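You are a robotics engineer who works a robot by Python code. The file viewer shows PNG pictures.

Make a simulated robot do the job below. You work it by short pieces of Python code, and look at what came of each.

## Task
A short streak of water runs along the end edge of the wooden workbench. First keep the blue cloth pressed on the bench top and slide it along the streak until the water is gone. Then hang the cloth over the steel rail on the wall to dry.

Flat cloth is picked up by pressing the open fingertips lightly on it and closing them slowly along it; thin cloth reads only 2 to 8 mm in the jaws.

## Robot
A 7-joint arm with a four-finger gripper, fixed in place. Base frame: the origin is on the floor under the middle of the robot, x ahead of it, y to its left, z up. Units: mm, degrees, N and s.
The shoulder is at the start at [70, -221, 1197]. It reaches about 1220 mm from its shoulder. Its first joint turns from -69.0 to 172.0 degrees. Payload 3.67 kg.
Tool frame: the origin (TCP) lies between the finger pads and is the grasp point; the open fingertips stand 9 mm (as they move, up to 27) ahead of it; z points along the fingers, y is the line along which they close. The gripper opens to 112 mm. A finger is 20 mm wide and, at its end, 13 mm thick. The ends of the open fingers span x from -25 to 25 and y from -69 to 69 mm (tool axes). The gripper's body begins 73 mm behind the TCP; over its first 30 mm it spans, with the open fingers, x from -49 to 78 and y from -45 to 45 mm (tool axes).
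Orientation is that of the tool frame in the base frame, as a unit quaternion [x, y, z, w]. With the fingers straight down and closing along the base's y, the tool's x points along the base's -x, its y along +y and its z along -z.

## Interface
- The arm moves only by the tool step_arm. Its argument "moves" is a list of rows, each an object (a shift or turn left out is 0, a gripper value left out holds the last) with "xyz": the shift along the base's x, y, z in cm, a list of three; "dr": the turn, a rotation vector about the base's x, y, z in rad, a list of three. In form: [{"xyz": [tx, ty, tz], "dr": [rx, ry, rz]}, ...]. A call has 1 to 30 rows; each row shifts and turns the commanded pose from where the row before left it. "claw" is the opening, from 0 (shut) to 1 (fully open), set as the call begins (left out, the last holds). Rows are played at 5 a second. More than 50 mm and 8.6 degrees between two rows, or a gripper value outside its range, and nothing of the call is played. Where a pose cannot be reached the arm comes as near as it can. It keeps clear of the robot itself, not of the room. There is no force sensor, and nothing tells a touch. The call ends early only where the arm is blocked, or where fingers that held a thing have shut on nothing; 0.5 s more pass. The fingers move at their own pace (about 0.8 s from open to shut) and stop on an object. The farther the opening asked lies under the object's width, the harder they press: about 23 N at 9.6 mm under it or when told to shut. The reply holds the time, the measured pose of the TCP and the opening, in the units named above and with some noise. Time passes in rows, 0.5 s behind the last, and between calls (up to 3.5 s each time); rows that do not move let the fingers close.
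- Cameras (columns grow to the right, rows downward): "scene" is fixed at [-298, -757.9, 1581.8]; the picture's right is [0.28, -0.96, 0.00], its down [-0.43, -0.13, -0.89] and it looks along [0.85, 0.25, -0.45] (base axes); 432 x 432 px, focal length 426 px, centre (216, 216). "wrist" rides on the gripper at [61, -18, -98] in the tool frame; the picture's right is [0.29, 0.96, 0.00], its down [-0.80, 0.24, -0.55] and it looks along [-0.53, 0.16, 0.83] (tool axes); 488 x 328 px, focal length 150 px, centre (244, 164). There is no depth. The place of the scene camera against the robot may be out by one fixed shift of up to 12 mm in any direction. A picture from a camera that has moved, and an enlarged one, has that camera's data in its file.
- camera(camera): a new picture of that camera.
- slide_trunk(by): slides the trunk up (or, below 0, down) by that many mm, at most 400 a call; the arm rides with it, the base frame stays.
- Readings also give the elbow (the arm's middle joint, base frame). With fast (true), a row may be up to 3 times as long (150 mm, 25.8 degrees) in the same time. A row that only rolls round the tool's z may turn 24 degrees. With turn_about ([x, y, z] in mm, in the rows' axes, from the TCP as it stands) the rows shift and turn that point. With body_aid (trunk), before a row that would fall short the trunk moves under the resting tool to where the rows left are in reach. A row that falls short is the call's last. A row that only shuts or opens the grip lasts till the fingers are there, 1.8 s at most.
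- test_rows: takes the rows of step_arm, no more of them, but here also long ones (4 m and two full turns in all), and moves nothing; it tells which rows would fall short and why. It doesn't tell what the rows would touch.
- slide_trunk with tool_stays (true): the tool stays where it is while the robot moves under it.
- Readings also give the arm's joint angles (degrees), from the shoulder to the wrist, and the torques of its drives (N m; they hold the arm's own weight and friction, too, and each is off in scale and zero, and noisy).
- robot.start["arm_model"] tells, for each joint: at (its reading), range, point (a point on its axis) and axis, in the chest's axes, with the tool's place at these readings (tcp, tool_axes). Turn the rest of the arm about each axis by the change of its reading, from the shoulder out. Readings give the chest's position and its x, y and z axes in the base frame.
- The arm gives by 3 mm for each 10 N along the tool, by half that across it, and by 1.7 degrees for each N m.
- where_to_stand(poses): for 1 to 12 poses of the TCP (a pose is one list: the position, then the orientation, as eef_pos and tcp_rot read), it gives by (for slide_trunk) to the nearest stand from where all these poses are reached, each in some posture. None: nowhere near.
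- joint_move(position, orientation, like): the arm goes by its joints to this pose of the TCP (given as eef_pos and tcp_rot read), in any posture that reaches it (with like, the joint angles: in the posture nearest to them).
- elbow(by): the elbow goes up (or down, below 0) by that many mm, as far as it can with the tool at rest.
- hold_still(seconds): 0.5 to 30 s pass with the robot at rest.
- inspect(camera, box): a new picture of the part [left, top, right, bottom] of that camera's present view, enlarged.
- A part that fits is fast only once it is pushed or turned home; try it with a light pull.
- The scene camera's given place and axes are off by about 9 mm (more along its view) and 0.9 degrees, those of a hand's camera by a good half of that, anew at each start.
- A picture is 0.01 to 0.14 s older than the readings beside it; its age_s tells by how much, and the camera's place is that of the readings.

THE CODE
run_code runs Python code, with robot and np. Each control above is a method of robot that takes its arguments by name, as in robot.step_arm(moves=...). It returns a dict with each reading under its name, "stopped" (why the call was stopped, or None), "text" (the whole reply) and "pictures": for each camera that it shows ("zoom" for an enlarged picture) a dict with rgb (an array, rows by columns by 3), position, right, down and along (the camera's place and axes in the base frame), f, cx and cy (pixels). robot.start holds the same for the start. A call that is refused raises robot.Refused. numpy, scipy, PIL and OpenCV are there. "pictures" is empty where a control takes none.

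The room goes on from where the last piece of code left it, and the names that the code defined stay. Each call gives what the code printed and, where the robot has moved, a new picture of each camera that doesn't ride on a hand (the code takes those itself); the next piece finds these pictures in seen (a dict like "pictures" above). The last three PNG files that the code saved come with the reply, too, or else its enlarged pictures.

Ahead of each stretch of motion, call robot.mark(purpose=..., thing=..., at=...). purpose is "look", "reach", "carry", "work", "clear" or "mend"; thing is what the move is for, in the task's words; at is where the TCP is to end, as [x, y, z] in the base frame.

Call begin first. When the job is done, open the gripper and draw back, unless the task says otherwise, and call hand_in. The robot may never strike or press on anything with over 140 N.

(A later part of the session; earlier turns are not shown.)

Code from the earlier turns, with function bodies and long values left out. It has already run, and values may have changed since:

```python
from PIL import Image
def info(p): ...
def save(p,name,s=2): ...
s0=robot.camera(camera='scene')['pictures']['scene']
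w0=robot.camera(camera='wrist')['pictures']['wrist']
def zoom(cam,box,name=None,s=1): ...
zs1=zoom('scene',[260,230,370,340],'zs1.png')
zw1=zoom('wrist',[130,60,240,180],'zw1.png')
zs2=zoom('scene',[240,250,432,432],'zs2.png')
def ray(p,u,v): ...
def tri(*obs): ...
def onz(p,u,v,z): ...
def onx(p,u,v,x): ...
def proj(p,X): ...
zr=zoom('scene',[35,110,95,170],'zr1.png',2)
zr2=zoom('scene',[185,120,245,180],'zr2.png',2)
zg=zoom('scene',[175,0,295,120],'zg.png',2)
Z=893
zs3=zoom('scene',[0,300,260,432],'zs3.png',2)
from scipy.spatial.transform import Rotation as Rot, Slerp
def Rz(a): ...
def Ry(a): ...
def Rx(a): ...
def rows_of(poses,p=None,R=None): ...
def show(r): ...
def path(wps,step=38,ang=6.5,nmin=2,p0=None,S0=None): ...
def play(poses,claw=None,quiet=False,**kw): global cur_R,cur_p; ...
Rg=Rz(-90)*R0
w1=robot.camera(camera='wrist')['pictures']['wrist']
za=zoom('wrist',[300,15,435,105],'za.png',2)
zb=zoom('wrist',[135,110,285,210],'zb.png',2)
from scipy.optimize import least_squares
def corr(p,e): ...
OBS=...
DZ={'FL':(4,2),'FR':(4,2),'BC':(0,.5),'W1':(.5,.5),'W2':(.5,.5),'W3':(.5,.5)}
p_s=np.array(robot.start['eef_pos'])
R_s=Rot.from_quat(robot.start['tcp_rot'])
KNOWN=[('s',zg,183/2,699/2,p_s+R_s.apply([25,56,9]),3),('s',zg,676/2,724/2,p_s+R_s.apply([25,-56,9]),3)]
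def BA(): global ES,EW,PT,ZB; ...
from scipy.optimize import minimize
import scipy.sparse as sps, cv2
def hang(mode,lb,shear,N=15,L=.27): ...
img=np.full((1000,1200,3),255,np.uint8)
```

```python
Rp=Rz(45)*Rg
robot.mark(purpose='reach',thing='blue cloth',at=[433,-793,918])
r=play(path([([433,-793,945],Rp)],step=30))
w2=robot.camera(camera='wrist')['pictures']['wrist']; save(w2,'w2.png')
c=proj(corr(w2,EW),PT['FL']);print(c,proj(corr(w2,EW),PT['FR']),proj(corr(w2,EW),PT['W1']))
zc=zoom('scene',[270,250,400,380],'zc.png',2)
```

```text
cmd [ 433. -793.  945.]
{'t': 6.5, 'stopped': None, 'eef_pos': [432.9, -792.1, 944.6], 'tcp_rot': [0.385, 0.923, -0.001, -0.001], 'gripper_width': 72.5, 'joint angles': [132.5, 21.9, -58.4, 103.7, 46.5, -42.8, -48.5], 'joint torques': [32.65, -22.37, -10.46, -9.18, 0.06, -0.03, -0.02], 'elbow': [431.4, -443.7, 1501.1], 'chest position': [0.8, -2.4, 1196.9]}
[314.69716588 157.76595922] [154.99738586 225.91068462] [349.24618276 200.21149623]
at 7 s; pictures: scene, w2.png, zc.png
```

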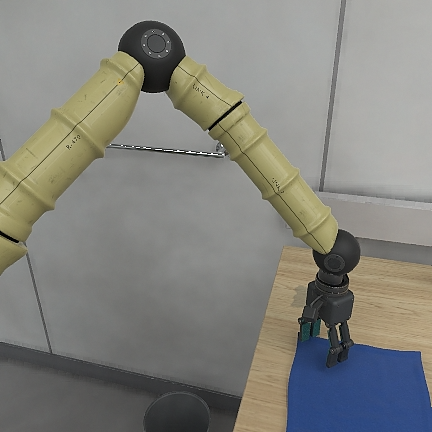

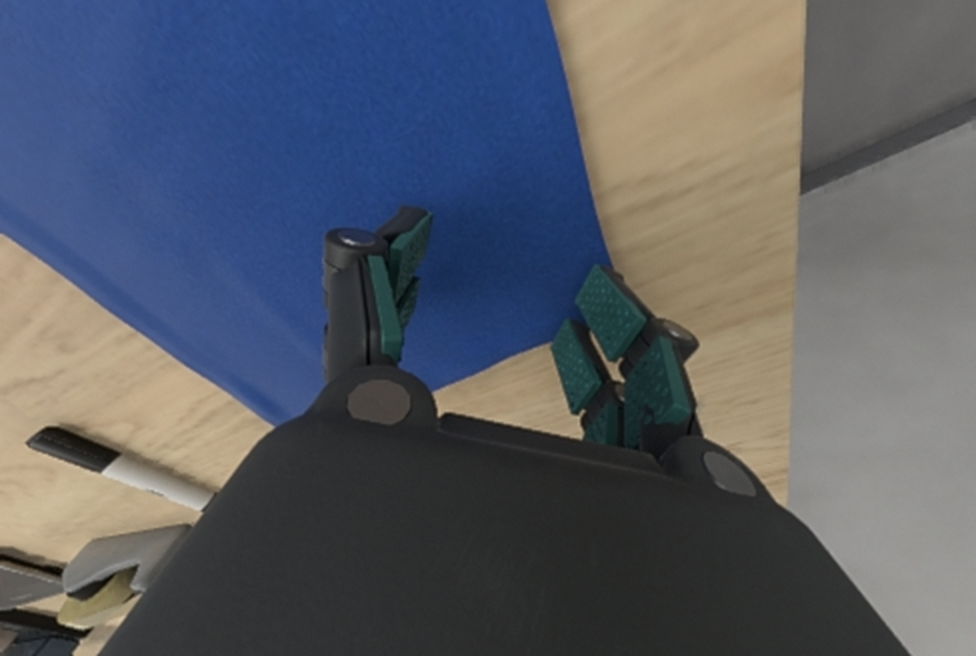

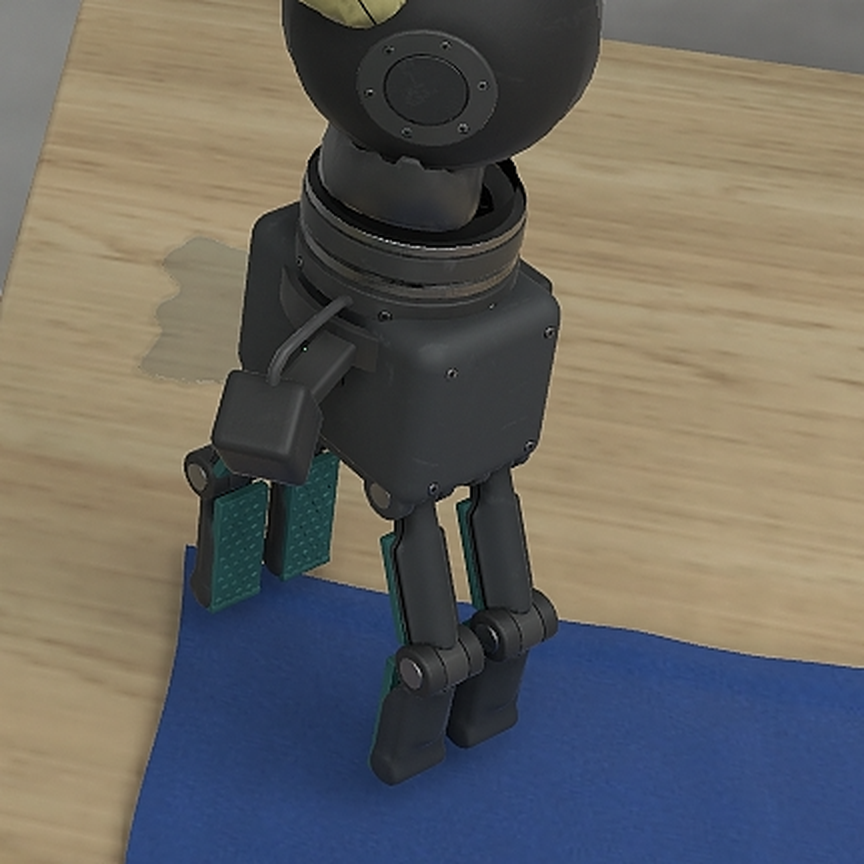

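```python
p2=np.array(r['eef_pos']);R2=Rot.from_quat(r['tcp_rot'])
KNOWN+= [('s',zc,213/2,613/2,p2+R2.apply([25,36.2,22.5]),3),('s',zc,333/2,562/2,p2+R2.apply([-25,36.2,22.5]),3)]
KNOWN+= [('w',w2,596/2,265/2,p2+R2.apply([25,36.2,22.5]),1.5),('w',w2,432/2,213/2,p2+R2.apply([25,-36.2,22.5]),1.5),('w',w2,552/2,345/2,p2+R2.apply([-25,36.2,22.5]),1.5)]
KNOWN+= [('w',w0,647/2,290/2,p_s+R_s.apply([25,56,9]),1.5),('w',w0,373/2,205/2,p_s+R_s.apply([25,-56,9]),1.5),('w',w0,590/2,373/2,p_s+R_s.apply([-25,56,9]),1.5)]
for c,p,u,v,X,sg in KNOWN: print(c,(proj(corr(p,ES if c=='s' else EW),X)-[u,v]).round(1),(proj(p,X)-[u,v]).round(1))
BA()
for Zt in (888,894,900,906):
    print(Zt)
    print(' edge w1',[onz(corr(w1,EW),u,v,Zt)[:2] for u,v in [(433,0),(488,32)]],' w2',[onz(corr(w2,EW),u,v,Zt)[:2] for u,v in [(403,0),(399.5,100),(394,245)]])
    print(' near w1',[onz(corr(w1,EW),u,v,Zt+3)[:2] for u,v in [(135.5,80),(141,112),(147,147.5)]],' w2',[onz(corr(w2,EW),u,v,Zt+3)[:2] for u,v in [(0,116),(60,157),(138,212)]])
    print(' left w1',[onz(corr(w1,EW),u,v,Zt+3)[:2] for u,v in [(231,0),(275,25),(317,41.5)]],' w2',[onz(corr(w2,EW),u,v,Zt+3)[:2] for u,v in [(273.5,0),(290,70),(305,130)]])
```

```text
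s [ 3.5 -1.6] [ 36.5 -22.3]
s [-3.5 -0.9] [ 29.1 -20.9]
s [ 0.3 -3.7] [ 19.  -16.3]
s [-1.2 -4.1] [ 17.6 -15.5]
w [-2.4  0.3] [-6.6  2.2]
w [-1.9  1. ] [-8.7  2.8]
w [-3.  3.] [-6.8  5.7]
w [ 0.5 -0.8] [-3.   1.3]
w [-1.5 -0.6] [-10.3   1.2]
w [0.1 0.9] [-3.2  3.8]
cost 46.2 ES [  7.19 -12.24   5.66  -0.08   0.52   0.52] EW [-5.01  2.63 -5.15 -0.27 -0.26 -0.3 ] Z 899.4 +- 2.3
FL [ 490.8 -736.2  903.3] [1.3 0.8 2.2]
FR [ 500.4 -999.6  903.6] [1.7 1.5 2.4]
BC [ 875.6 -651.4  899.4] [3.6 2.2 2.3]
W1 [ 587.8 -709.5  899.7] [1.8 1.  2.3]
W2 [ 637.5 -755.4  899.9] [2.1 1.2 2.3]
W3 [ 677.  -722.4  900. ] [2.3 1.3 2.3]
888
 edge w1 [array([ 625.8, -647. ]), array([ 737.7, -648.9])]  w2 [array([ 395.4, -643.9]), array([ 473.9, -643.9]), array([ 780.2, -644.9])]
 near w1 [array([ 214. , -875.1]), array([ 219. , -932.1]), array([  226. , -1013.4])]  w2 [array([  292.1, -1015.7]), array([  350.5, -1013.9]), array([  469.3, -1013.9])]
 left w1 [array([ 353.9, -729.3]), array([ 423.7, -735.6]), array([ 494.4, -734.4])]  w2 [array([ 350.3, -728.7]), array([ 397.7, -732.1]), array([ 459. , -735.7])]
894
 edge w1 [array([ 621.4, -649.9]), array([ 731. , -651.7])]  w2 [array([ 394.7, -648.4]), array([ 470.2, -648.4]), array([ 765.1, -649.4])]
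 near w1 [array([ 217.6, -873.5]), array([ 222.6, -929.4]), array([  229.4, -1009.1])]  w2 [array([  295.2, -1006.2]), array([  351.4, -1004.4]), array([  465.7, -1004.4])]
 left w1 [array([ 354.7, -730.6]), array([ 423.1, -736.8]), array([ 492.5, -735.6])]  w2 [array([ 351.3, -730.1]), array([ 396.8, -733.4]), array([ 455.8, -736.8])]
900
 edge w1 [array([ 616.9, -652.8]), array([ 724.4, -654.6])]  w2 [array([ 393.9, -652.9]), array([ 466.5, -652.9]), array([ 749.9, -653.8])]
 near w1 [array([ 221.2, -871.9]), array([ 226.1, -926.7]), array([  232.7, -1004.7])]  w2 [array([ 298.4, -996.6]), array([ 352.3, -995. ]), array([ 462.1, -994.9])]
 left w1 [array([ 355.6, -731.9]), array([ 422.6, -737.9]), array([ 490.5, -736.8])]  w2 [array([ 352.2, -731.4]), array([ 395.9, -734.6]), array([ 452.6, -737.9])]
906
 edge w1 [array([ 612.4, -655.7]), array([ 717.7, -657.4])]  w2 [array([ 393.1, -657.4]), array([ 462.8, -657.5]), array([ 734.8, -658.3])]
 near w1 [array([ 224.9, -870.3]), array([ 229.6, -923.9]), array([  236.1, -1000.4])]  w2 [array([ 301.5, -987.1]), array([ 353.3, -985.5]), array([ 458.5, -985.4])]
 left w1 [array([ 356.4, -733.2]), array([ 422.1, -739.1]), array([ 488.6, -738. ])]  w2 [array([ 353.2, -732.8]), array([ 395.1, -735.8]), array([ 449.4, -739. ])]
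at 7 s; pictures: none, as the robot has not moved
```

```python
AM=robot.start['arm_model']
def fk(q):
    pts=np.array(AM['point'],float);ax=np.array(AM['axis'],float);t=np.array(AM['tcp'],float);T=np.array(AM['tool_axes'],float)
    for i in range(7):
        R=Rot.from_rotvec(ax[i]*np.radians(q[i]-AM['at'][i]));c=pts[i].copy()
        if i<6: pts[i+1:]=R.apply(pts[i+1:]-c)+c;ax[i+1:]=R.apply(ax[i+1:])
        t=R.apply(t-c)+c;T=R.apply(T)
    return pts,ax,t,T
def dF(r,rb):
    pts,ax,t,T=fk(r['joint angles']);J=np.cross(ax,(t-pts)/1000)
    d=np.array(r['joint torques'])-np.array(rb['joint torques'])
    return (-np.linalg.lstsq(J,d,rcond=None)[0]).round(1)
rb=r
r=play(path([([430,-796,922],Rp)],step=7))
print(dF(r,rb))
w3=robot.camera(camera='wrist')['pictures']['wrist']; save(w3,'w3.png')
```

```text
cmd [ 430. -796.  922.]
{'t': 7.9, 'stopped': None, 'eef_pos': [431.6, -795.4, 927.0], 'tcp_rot': [0.385, 0.923, 0.0, 0.0], 'gripper_width': 73.7, 'joint angles': [131.8, 23.6, -57.2, 103.2, 46.9, -41.2, -49.0], 'joint torques': [28.92, -17.97, -9.19, -7.73, -0.15, 0.72, -0.06], 'elbow': [428.8, -460.6, 1493.3], 'chest position': [0.4, -1.4, 1197.0]}
[ 0.3  3.  10.4]
at 8 s; pictures: scene, w3.png
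```

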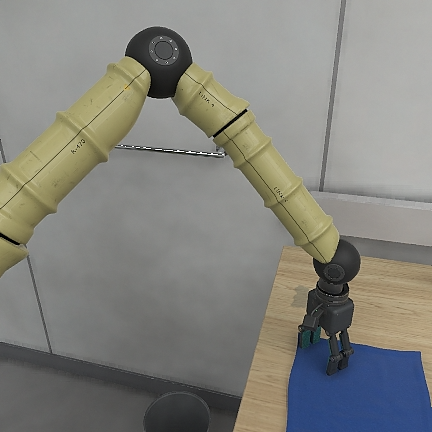

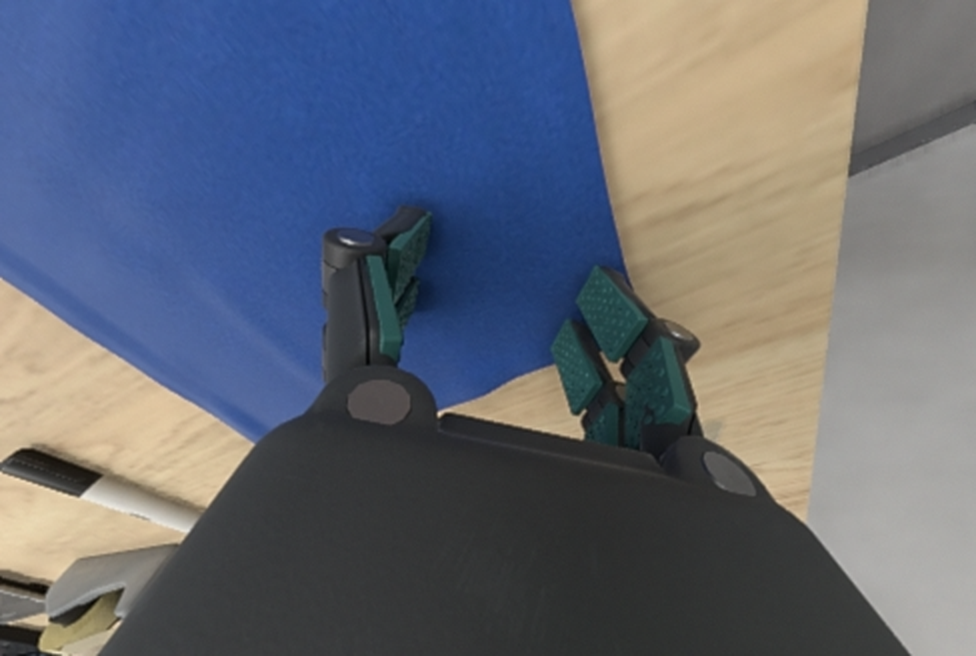

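```python
for cl,z in [(0.52,925.5),(0.39,927.3),(0.26,928),(0.13,927.8),(0,927)]:
    r=play([([430,-796,z],Rp)],claw=cl,quiet=True)
    print(cl,z,r['t'],r['eef_pos'],r['gripper_width'],dF(r,rb),r['stopped'])
w4=robot.camera(camera='wrist')['pictures']['wrist']; save(w4,'w4.png')
zd=zoom('scene',[272,272,432,432],'zd.png',2)
```

```text
0.52 925.5 8.7 [431.6, -795.0, 928.5] 59.2 [-0.7 -0.   7.8] None
0.39 927.3 9.5 [430.6, -793.7, 929.3] 43.7 [-0.3 -0.3  7.3] None
0.26 928 10.5 [429.1, -794.9, 930.1] 27.2 [-1.3  2.1  7.7] None
0.13 927.8 11.3 [429.0, -795.3, 929.8] 14.8 [-1.1  0.6  6.2] None
0 927 16.5 [430.0, -794.5, 929.7] 6.9 [-0.8 -0.2  7.1] None
at 17 s; pictures: scene, w4.png, zd.png
```

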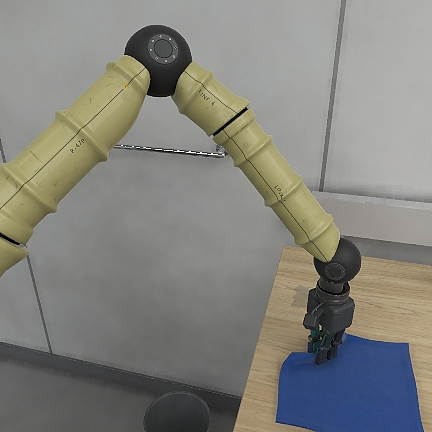

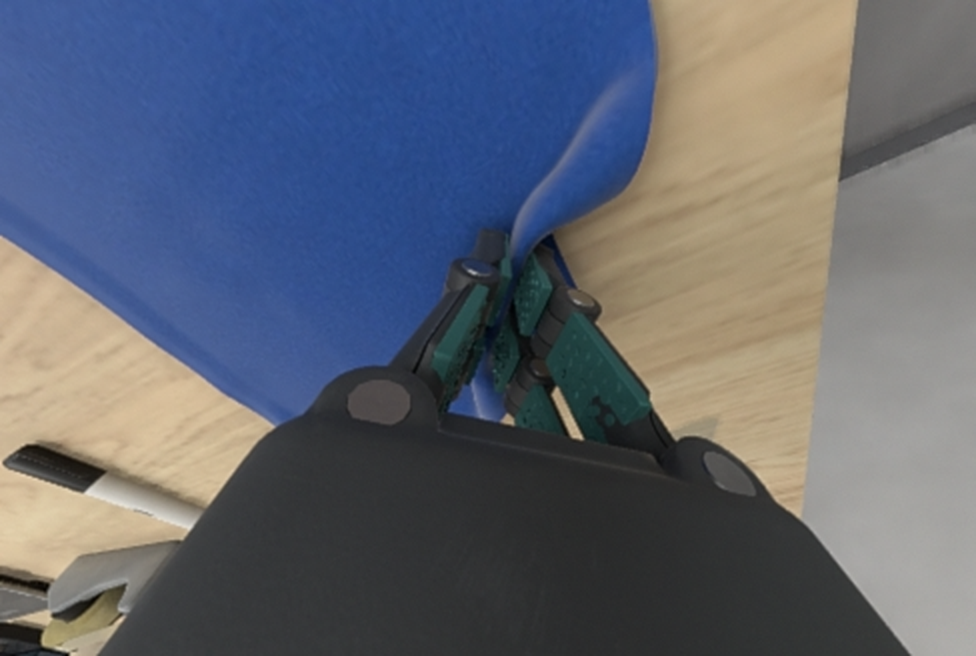

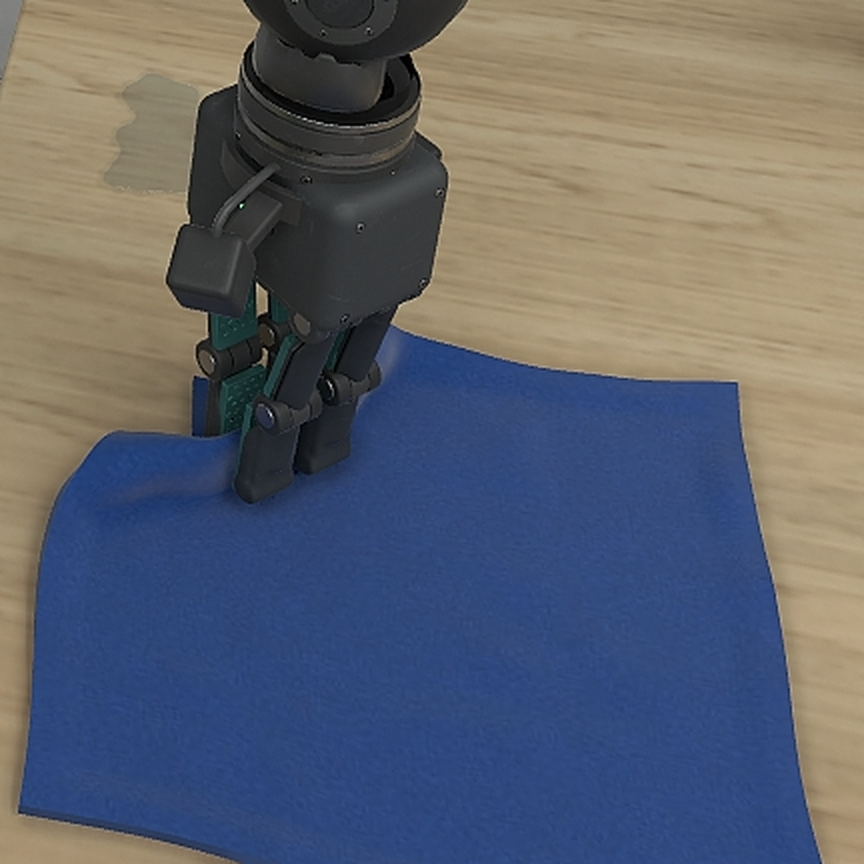

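```python
Rw=Rz(20)*Rg
ps=path([([500,-748,926.5],Rz(30)*Rg),([555,-732,926],Rw),([715,-732,926],Rw)],step=11)
print(len(ps),robot.test_rows(moves=rows_of(ps))['text'])
robot.mark(purpose='work',thing='wipe the streak of water with the blue cloth',at=[715,-732,929])
r=play(ps)
w5=robot.camera(camera='wrist')['pictures']['wrist']; save(w5,'w5.png')
ze=zoom('scene',[230,210,410,390],'ze.png',2)
```

```text
30 every row is in reach
cmd [ 715. -732.  926.]
{'t': 22.8, 'stopped': None, 'eef_pos': [714.4, -731.3, 929.6], 'tcp_rot': [0.574, 0.819, -0.001, -0.002], 'gripper_width': 6.3, 'joint angles': [113.7, 10.4, -53.0, 78.0, 53.1, -59.1, 0.2], 'joint torques': [45.37, -10.4, -10.11, -9.09, 0.64, 0.25, 0.04], 'elbow': [543.4, -342.0, 1377.6], 'chest position': [-0.0, -0.5, 1196.6]}
at 23 s; pictures: scene, w5.png, ze.png
```

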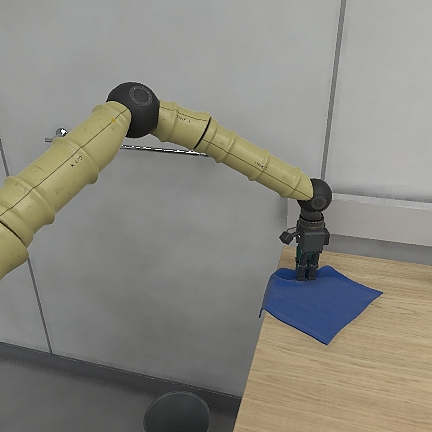

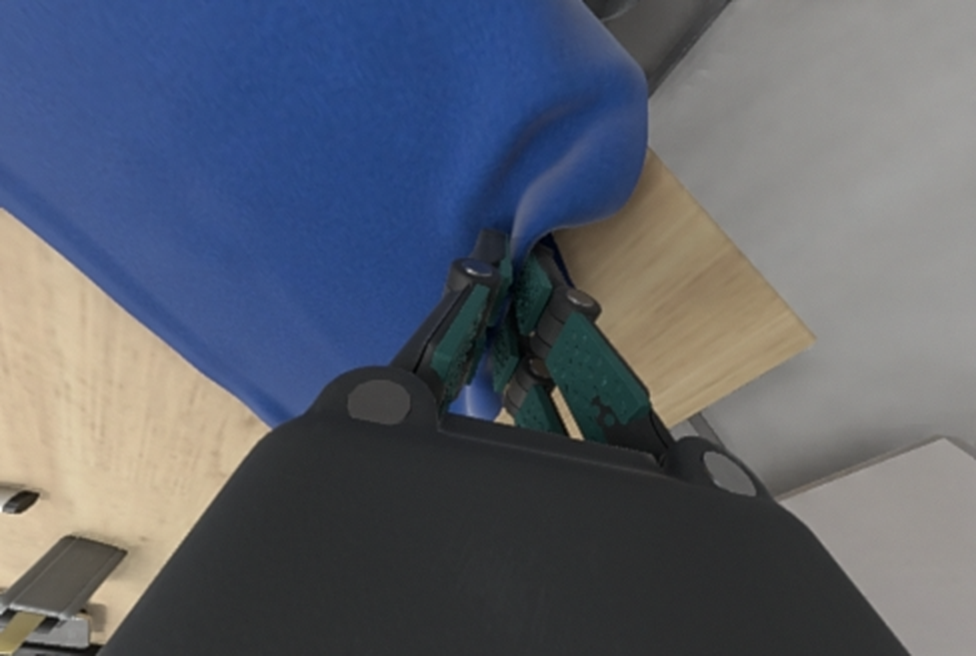

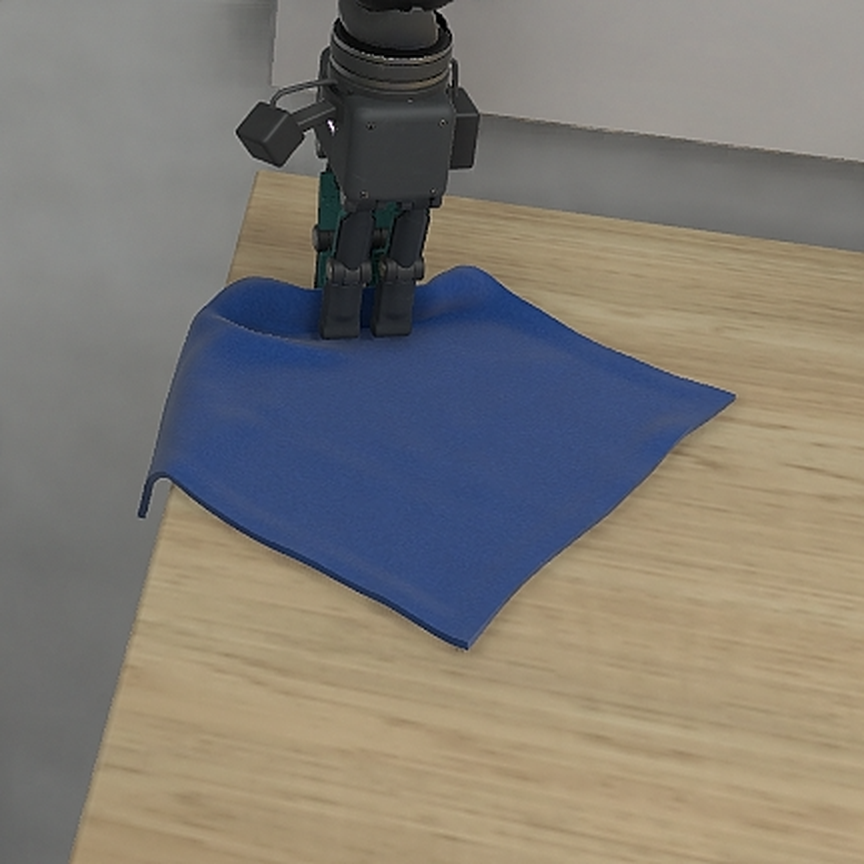

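```python
zw5=zoom('wrist',[323,140,488,260])
robot.mark(purpose='work',thing='wipe the streak of water with the blue cloth',at=[545,-734,929])
r=play(path([([545,-734,926],Rw)],step=12))
w6=robot.camera(camera='wrist')['pictures']['wrist']; save(w6,'w6.png')
zf=zoom('scene',[230,230,420,420],'zf.png',2)
zw6=zoom('wrist',[260,100,425,230],'zw6.png',2)
print([ (2*proj(corr(zw6,EW),PT[n])).round() for n in ['W1','W2','W3']])
```

```text
cmd [ 545. -734.  926.]
{'t': 26.5, 'stopped': None, 'eef_pos': [547.1, -732.1, 929.7], 'tcp_rot': [0.573, 0.82, 0.001, 0.003], 'gripper_width': 6.3, 'joint angles': [123.2, 12.2, -54.6, 100.0, 55.5, -48.4, -18.0], 'joint torques': [35.94, -10.97, -11.17, -5.91, -0.49, 0.0, 0.01], 'elbow': [501.2, -362.4, 1452.5], 'chest position': [0.6, -0.8, 1197.0]}
[array([247., 241.]), array([245., 479.]), array([456., 472.])]
at 27 s; pictures: scene, w6.png, zf.png, zw6.png
```

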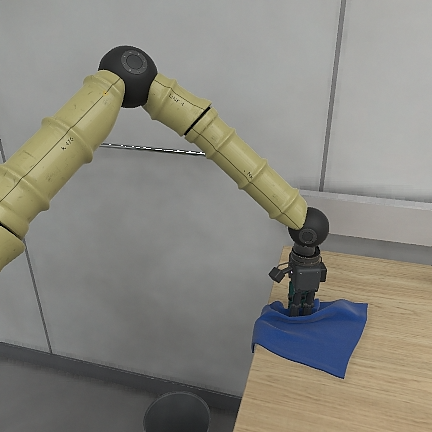

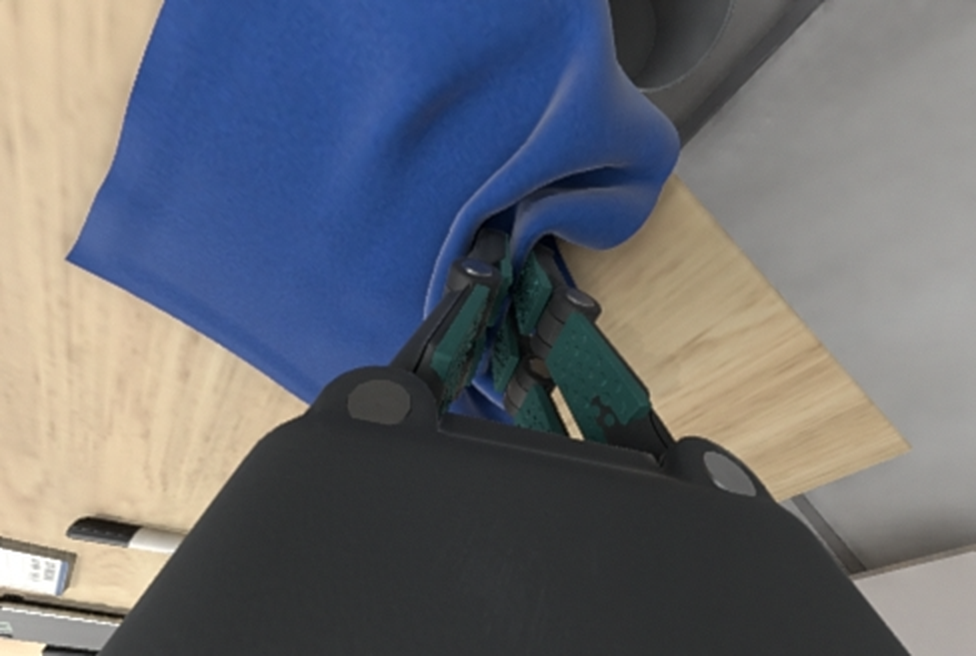

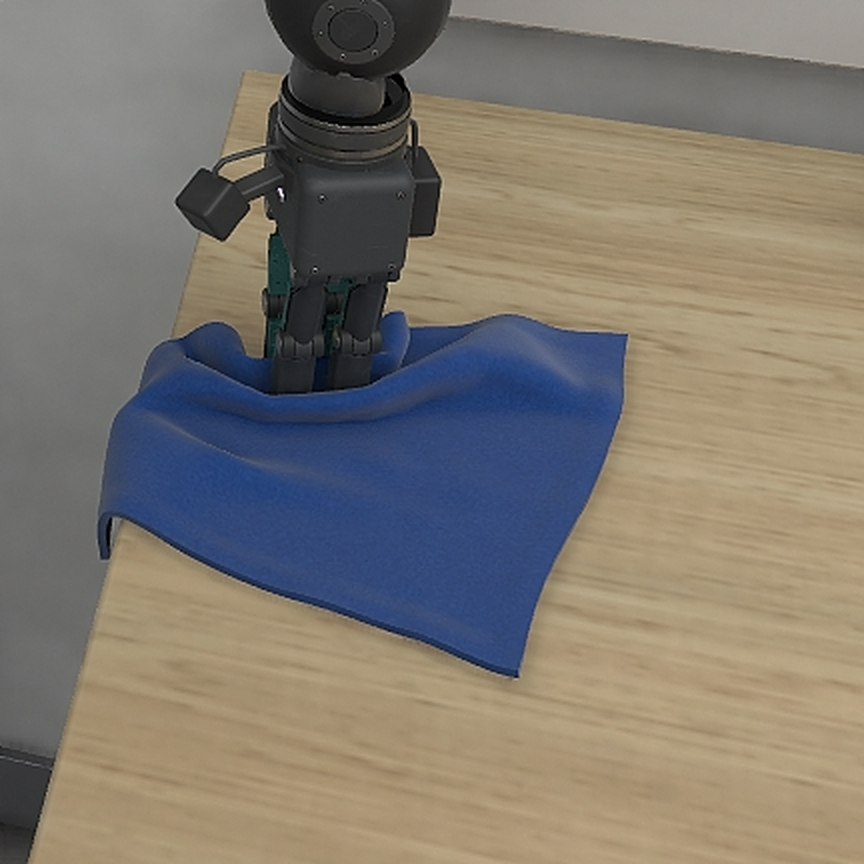

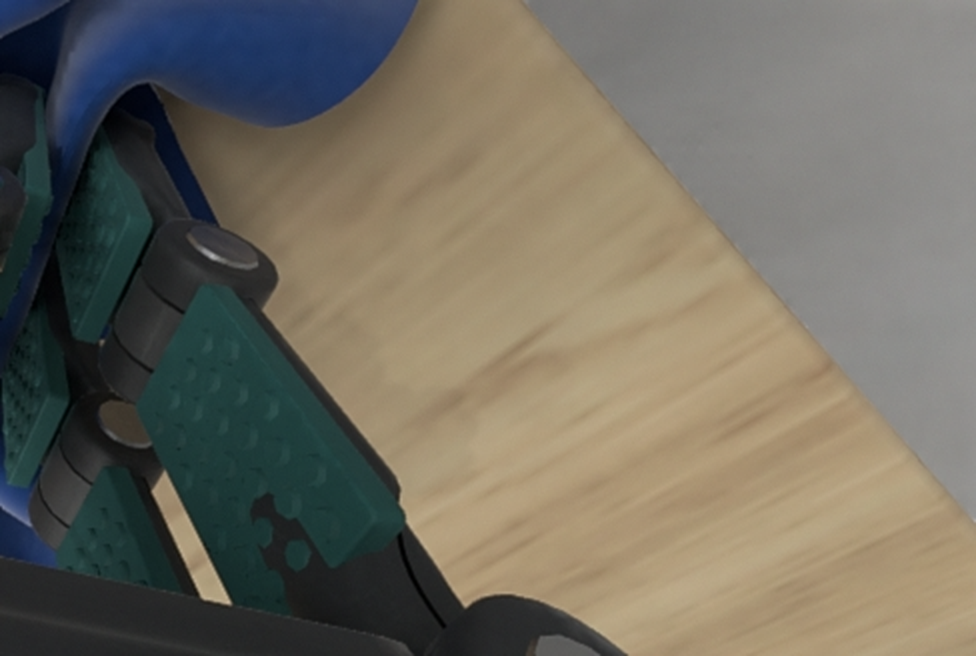

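```python
def avgzoom(cam,box,n=4):
    ps=[zoom(cam,box) for _ in range(n)];p=dict(ps[0]);p['rgb']=np.mean([np.asarray(q['rgb'],float) for q in ps],0);return p
zw7=avgzoom('wrist',[285,135,378,205])
save(zw7,'zw7.png',2)
a=zw7['rgb'];m=np.median(a[50:250,250:400].reshape(-1,3),0)
e=dict(rgb=np.clip((a-m)*5+128,0,255));save(e,'zw7e.png',2)
print([ (2*proj(corr(zw7,EW),PT[n])).round() for n in ['W1','W2','W3']])
```

```text
[array([143., 119.]), array([140., 561.]), array([531., 548.])]
at 27 s; pictures: zw7.png, zw7e.png
```

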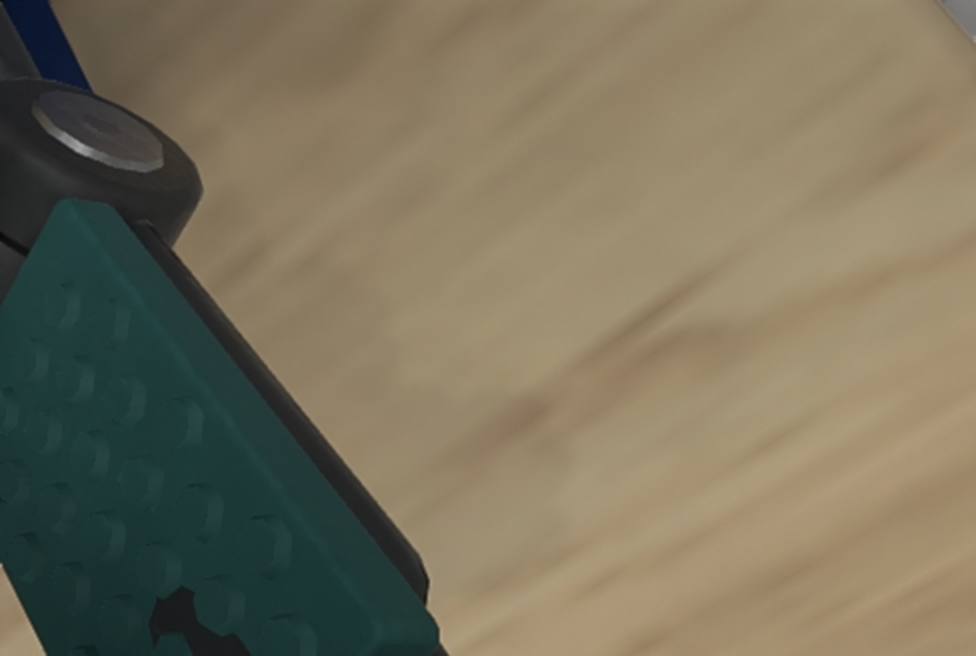

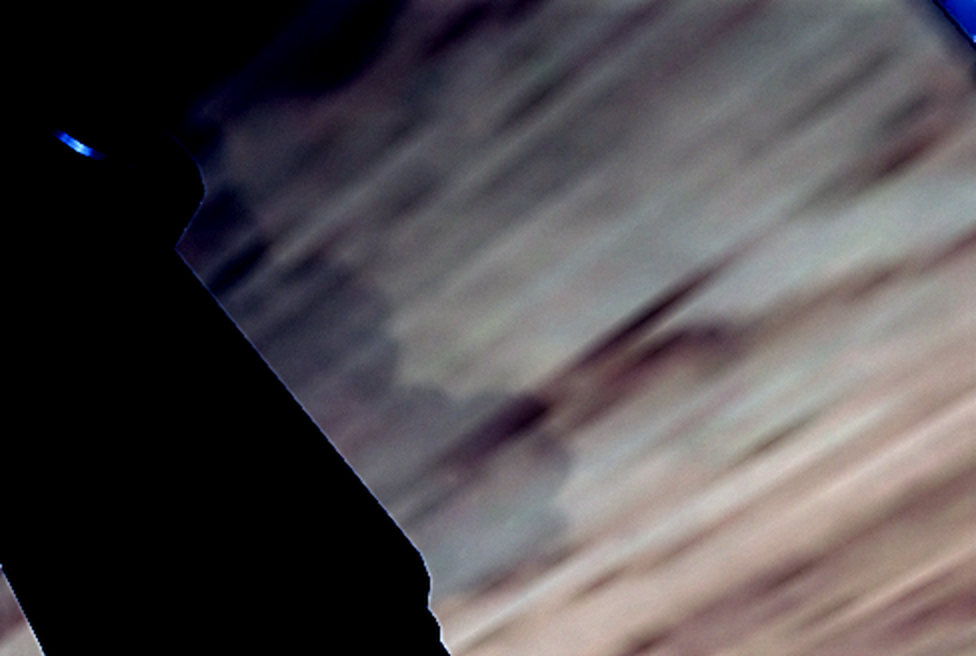

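```python
def ortho(p,x0=560,x1=720,y0=-790,y1=-670,s=4,z=None):
    z=ZB if z is None else z
    xs,ys=np.meshgrid(np.arange(x1,x0,-1/s),np.arange(y1,y0,-1/s),indexing='ij')
    d=np.stack([xs,ys,np.full_like(xs,z)],-1)-np.array(p['position']);zz=d@np.array(p['along'])
    u=p['cx']+p['f']*(d@np.array(p['right']))/zz-.5;v=p['cy']+p['f']*(d@np.array(p['down']))/zz-.5
    return cv2.remap(np.asarray(p['rgb'],np.float32),u.astype(np.float32),v.astype(np.float32),cv2.INTER_LINEAR)
robot.mark(purpose='work',thing='wipe the streak of water with the blue cloth',at=[545,-732,929])
ps=path([([715,-730,925],Rw)],step=14)+path([([545,-734,925],Rw)],step=14,p0=np.array([715,-730,925.]),S0=Rw)
print(len(ps))
r=play(ps)
zw8=avgzoom('wrist',[285,135,378,205])
a=zw8['rgb'];m=np.median(a[50:250,250:400].reshape(-1,3),0)
save(dict(rgb=np.clip((a-m)*5+128,0,255)),'zw8e.png',2)
os_=[ortho(corr(p,EW)) for p in (za,zw7,zw8)]
os_=[np.clip((o/np.median(o[100:400,20:120].reshape(-1,3),0)-1)*500+150,0,255) for o in os_]
save(dict(rgb=np.hstack(os_)),'cmp.png',1)
```

```text
30
cmd [ 545. -734.  925.]
{'t': 33.0, 'stopped': None, 'eef_pos': [547.6, -732.5, 929.5], 'tcp_rot': [0.573, 0.819, 0.001, 0.003], 'gripper_width': 6.3, 'joint angles': [123.5, 12.5, -54.2, 99.9, 55.0, -48.0, -17.6], 'joint torques': [33.49, -10.12, -11.38, -4.81, -0.71, -0.02, 0.0], 'elbow': [498.5, -363.7, 1456.6], 'chest position': [0.6, -0.6, 1196.8]}
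at 33 s; pictures: scene, zw8e.png, cmp.png
```

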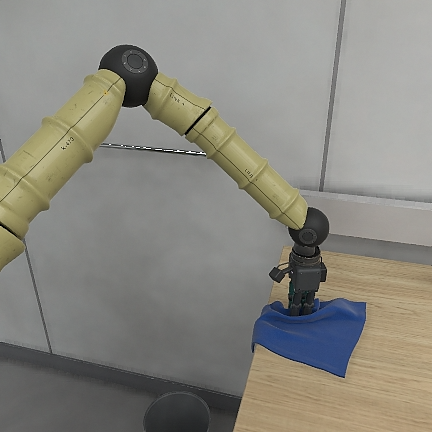

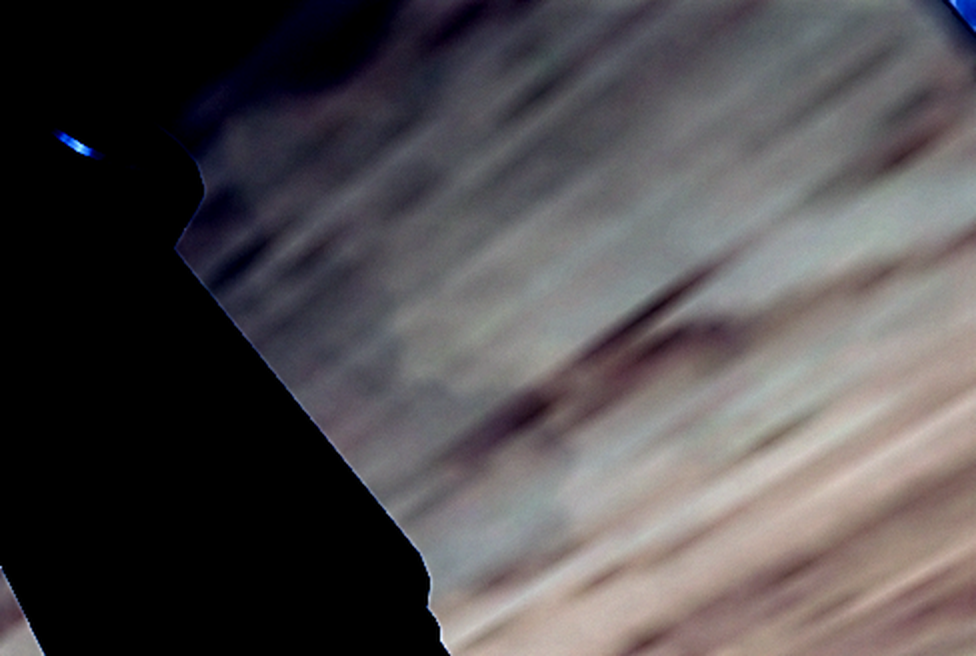

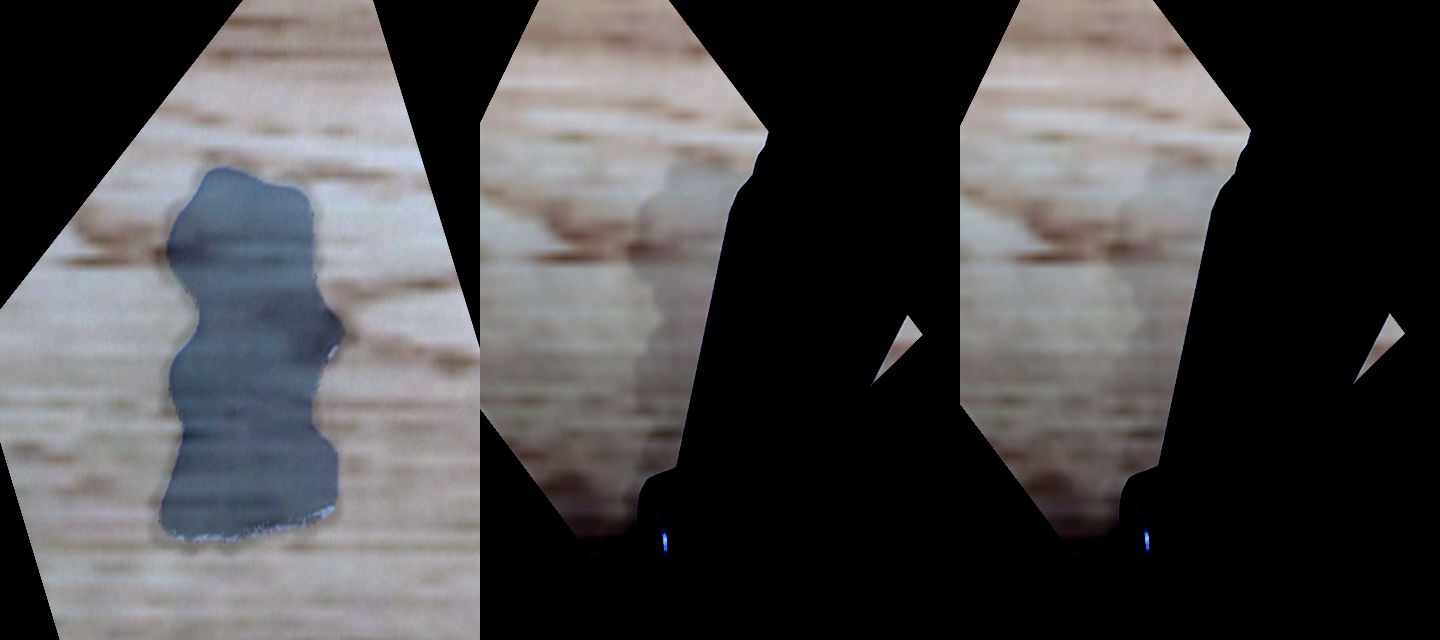

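```python
from scipy import ndimage as ndi
O=[ortho(corr(p,EW)) for p in (za,zw7,zw8)]
wm=ndi.binary_fill_holes(ndi.binary_opening((O[0][...,0]<0.87*np.median(O[0][300:600,20:120,0]))&(O[0][...,0]>60),iterations=4))
lab,n=ndi.label(wm);wm=lab==lab[350,250]
sd=ndi.distance_transform_edt(~wm)-ndi.distance_transform_edt(wm)
reg=np.zeros_like(wm);reg[280:430,100:220]=1
for o in O: 
    b=o[reg&(sd>22)&(sd<30)][:,0].mean();print([round(float(o[reg&(sd>k)&(sd<=k+4)][:,0].mean()/b),3) for k in range(-16,28,4)])
w7=robot.camera(camera='wrist')['pictures']['wrist']
zw9=zoom('wrist',[370,200,488,300],'zw9.png',2)
save(zw5,'zw5.png',2); save(zs1,'zs1.png',2)
```

```text
[0.832, 0.829, 0.823, 0.829, 0.91, 0.945, 0.965, 0.986, 0.996, 0.999, 1.0]
[0.95, 0.952, 0.952, 0.95, 0.948, 0.951, 0.955, 0.967, 0.985, 0.996, 1.0]
[0.967, 0.967, 0.967, 0.966, 0.963, 0.966, 0.969, 0.977, 0.989, 0.996, 1.0]
at 33 s; pictures: zw9.png, zw5.png, zs1.png
```

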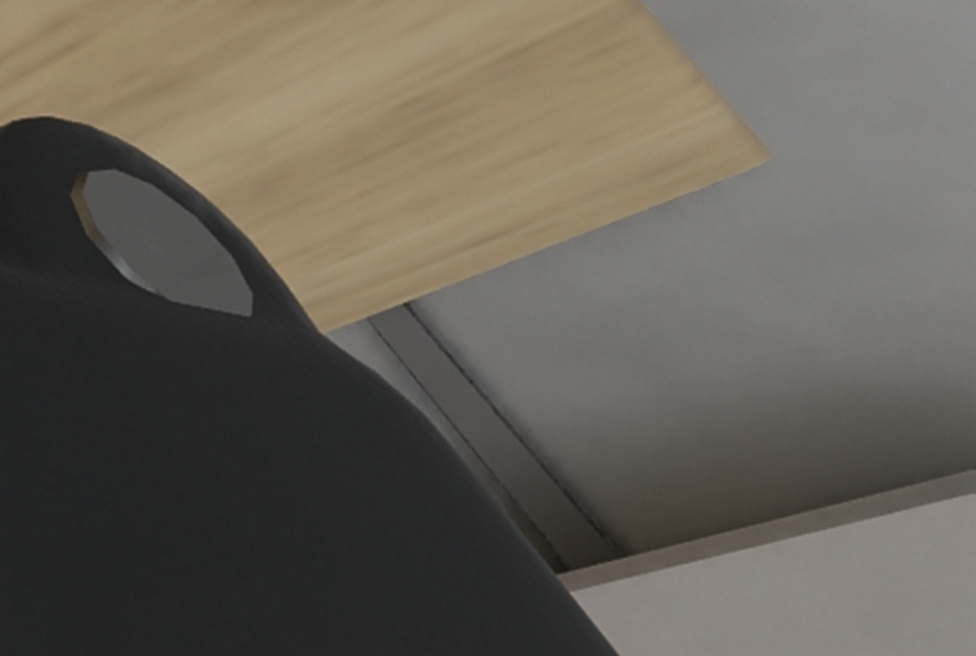

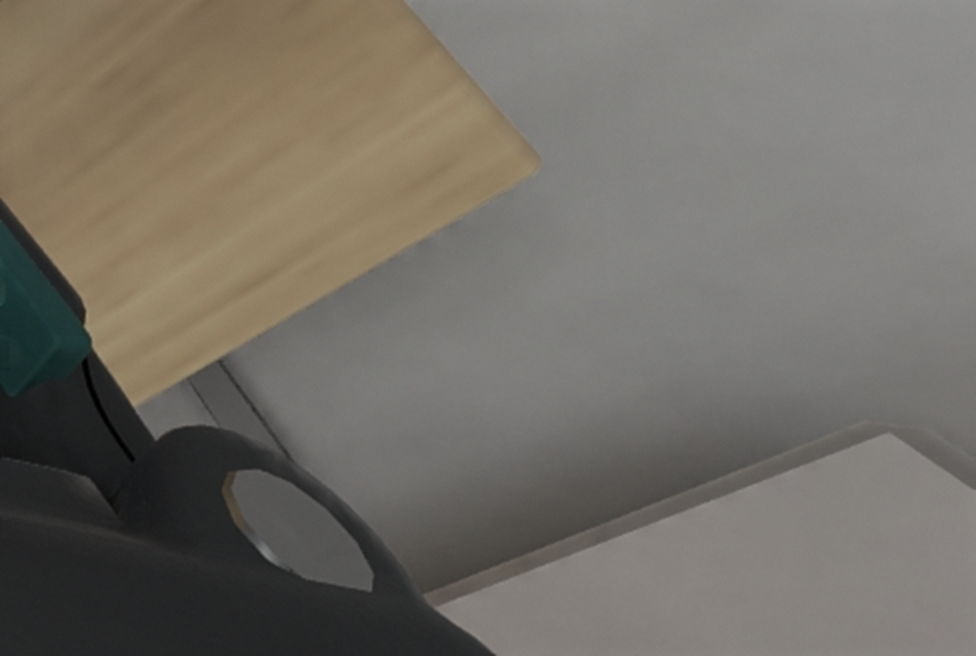

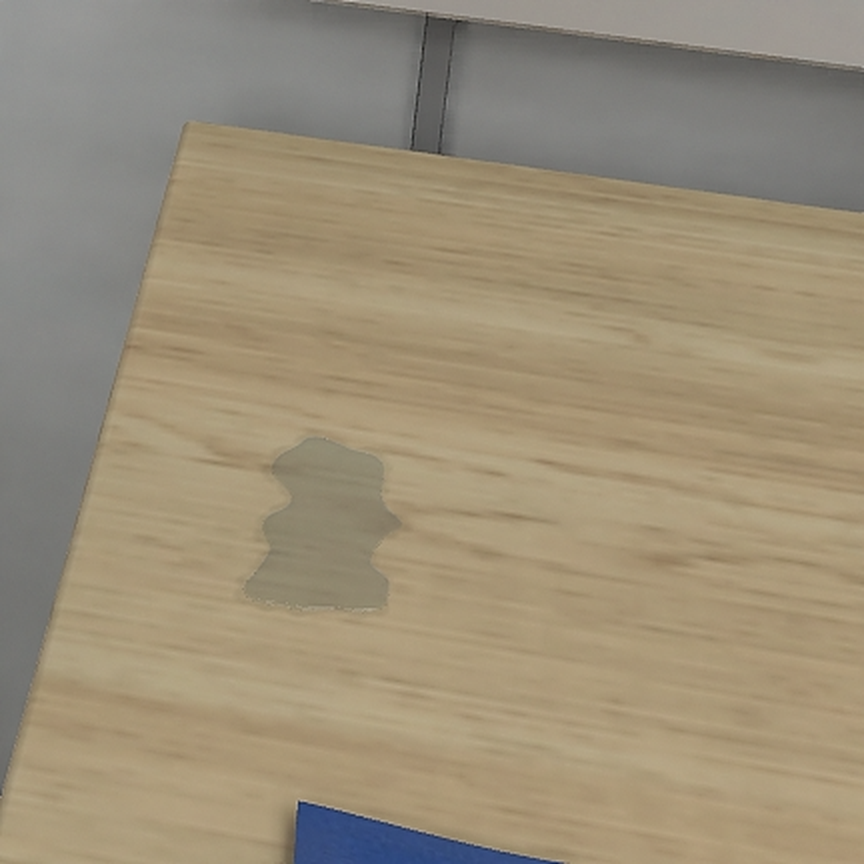

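```python
OBS['BC']+=[('w',zw5,541/2,165/2),('w',zw9,771/2,157/2)]
BA()
def vline(obs):
    A=[];b=[]
    for p,u,v in obs:
        o,d=ray(p,u,v);n=np.array([-d[1],d[0]]);n/=np.linalg.norm(n);A.append(n);b.append(n@o[:2])
    x=np.linalg.lstsq(np.array(A),np.array(b),rcond=None)[0];return x.round(1),(np.array(A)@x-b).round(1)
S=lambda p:corr(p,ES);W=lambda p:corr(p,EW)
print(vline([(S(zs1),206,74.5),(S(zs1),213.5,7),(W(zw5),110.5,180),(W(zw5),144,226.5),(W(zw9),202.5,151.5),(W(zw9),312,276.5)]))
print(vline([(S(zs1),221,76.5),(S(zs1),227.5,9),(W(zw5),94,189),(W(zw9),183.5,159)]))
print('floor',[onz(S(zs3),u/2,v/2,0) for u,v in [(0,611),(400,708),(780,797)]])
print('bench back',onz(S(s0),284,246,ZB),onz(S(s0),431,266,ZB))
for X in [900,910,920]:
    print(X,'flange L',onx(S(zr),394/2,352/2,X),'flange R',onx(S(zr2),555/2,410/2,X))
    for dx in [60,70,80]:
        print('   ',dx,onx(S(zr),215/2,432/2,X-dx),onx(S(zr2),468/2,503/2,X-dx))
```

```text
cost 48.0 ES [  6.31 -12.6    6.19  -0.1    0.58   0.56] EW [-4.98  2.58 -5.19 -0.29 -0.24 -0.34] Z 899.1 +- 1.5
FL [ 490.9 -736.1  903.2] [1.1 0.7 1.8]
FR [ 500.7 -999.6  903.1] [1.4 1.4 2. ]
BC [ 876.  -652.   899.1] [2.3 1.  1.5]
W1 [ 588.  -709.3  899.5] [1.2 0.8 1.6]
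W2 [ 637.8 -755.4  899.6] [1.4 0.9 1.6]
W3 [ 677.3 -722.3  899.7] [1.5 1.  1.6]
(array([ 950.6, -738.8]), array([-0. , -0.3, -0.4, -0.1,  0.9, -0.2]))
(array([ 950.5, -750.6]), array([ 0.5, -0.7, -0.4,  0.6]))
floor [array([942.6, 716. ,   0. ]), array([939.4,  50.1,   0. ]), array([ 941.5, -492.8,    0. ])]
bench back [ 873.9 -652.9  899.1] [  874.2 -1077.2   899.1]
900 flange L [ 900.   101.2 1192.8] flange R [ 900. -449. 1191.]
    60 [ 840.   107.  1191.1] [ 840.  -447.  1190.5]
    70 [ 830.    99.3 1194.7] [ 830.  -449.8 1194. ]
    80 [ 820.    91.6 1198.2] [ 820.  -452.5 1197.6]
910 flange L [ 910.   108.5 1189.4] flange R [ 910.  -446.4 1187.6]
    60 [ 850.   114.7 1187.6] [ 850.  -444.2 1186.9]
    70 [ 840.   107.  1191.1] [ 840.  -447.  1190.5]
    80 [ 830.    99.3 1194.7] [ 830.  -449.8 1194. ]
920 flange L [ 920.   115.7 1186.1] flange R [ 920.  -443.8 1184.3]
    60 [ 860.   122.4 1184. ] [ 860.  -441.4 1183.3]
    70 [ 850.   114.7 1187.6] [ 850.  -444.2 1186.9]
    80 [ 840.   107.  1191.1] [ 840.  -447.  1190.5]
at 33 s; pictures: none, as the robot has not moved
```

```python
Rt=Ry(-30)*Rg
wp=[([565,-722,1100],Rz(12)*Rg),([620,-650,1270],Ry(-8)*Rz(5)*Rg),([700,-520,1400],Ry(-16)*Rg)]
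rest=[([840,-260,1540],Rt),([912,-190,1530],Rt),([912,-190,1340],Rt),([800,-190,1260],Rt),([790,-190,1130],Rt)]
t=robot.test_rows(moves=rows_of(wp+rest))['text'];print(t)
if 'every row' in t:
    robot.mark(purpose='carry',thing='blue cloth to the steel rail',at=[912,-190,1530])
    r=play(path(wp,step=30))
    w8=robot.camera(camera='wrist')['pictures']['wrist']; save(w8,'w8.png')
    zs4=avgzoom('scene',[260,230,370,340]);save(zs4,'zs4.png',2)
    zs5=zoom('scene',[140,30,340,230],'zs5.png',2)
```

```text
every row is in reach
cmd [ 700. -520. 1400.]
{'t': 38.5, 'stopped': None, 'eef_pos': [700.5, -519.0, 1400.9], 'tcp_rot': [0.7, 0.7, 0.099, 0.095], 'gripper_width': 6.3, 'joint angles': [151.9, -11.1, -53.5, 88.7, 42.0, -73.7, 35.0], 'joint torques': [35.07, -6.01, -9.57, -14.99, 0.52, 0.31, -0.03], 'elbow': [332.9, -146.7, 1640.0], 'chest position': [-0.3, -0.6, 1196.7]}
at 40 s; pictures: scene, w8.png, zs4.png, zs5.png
```

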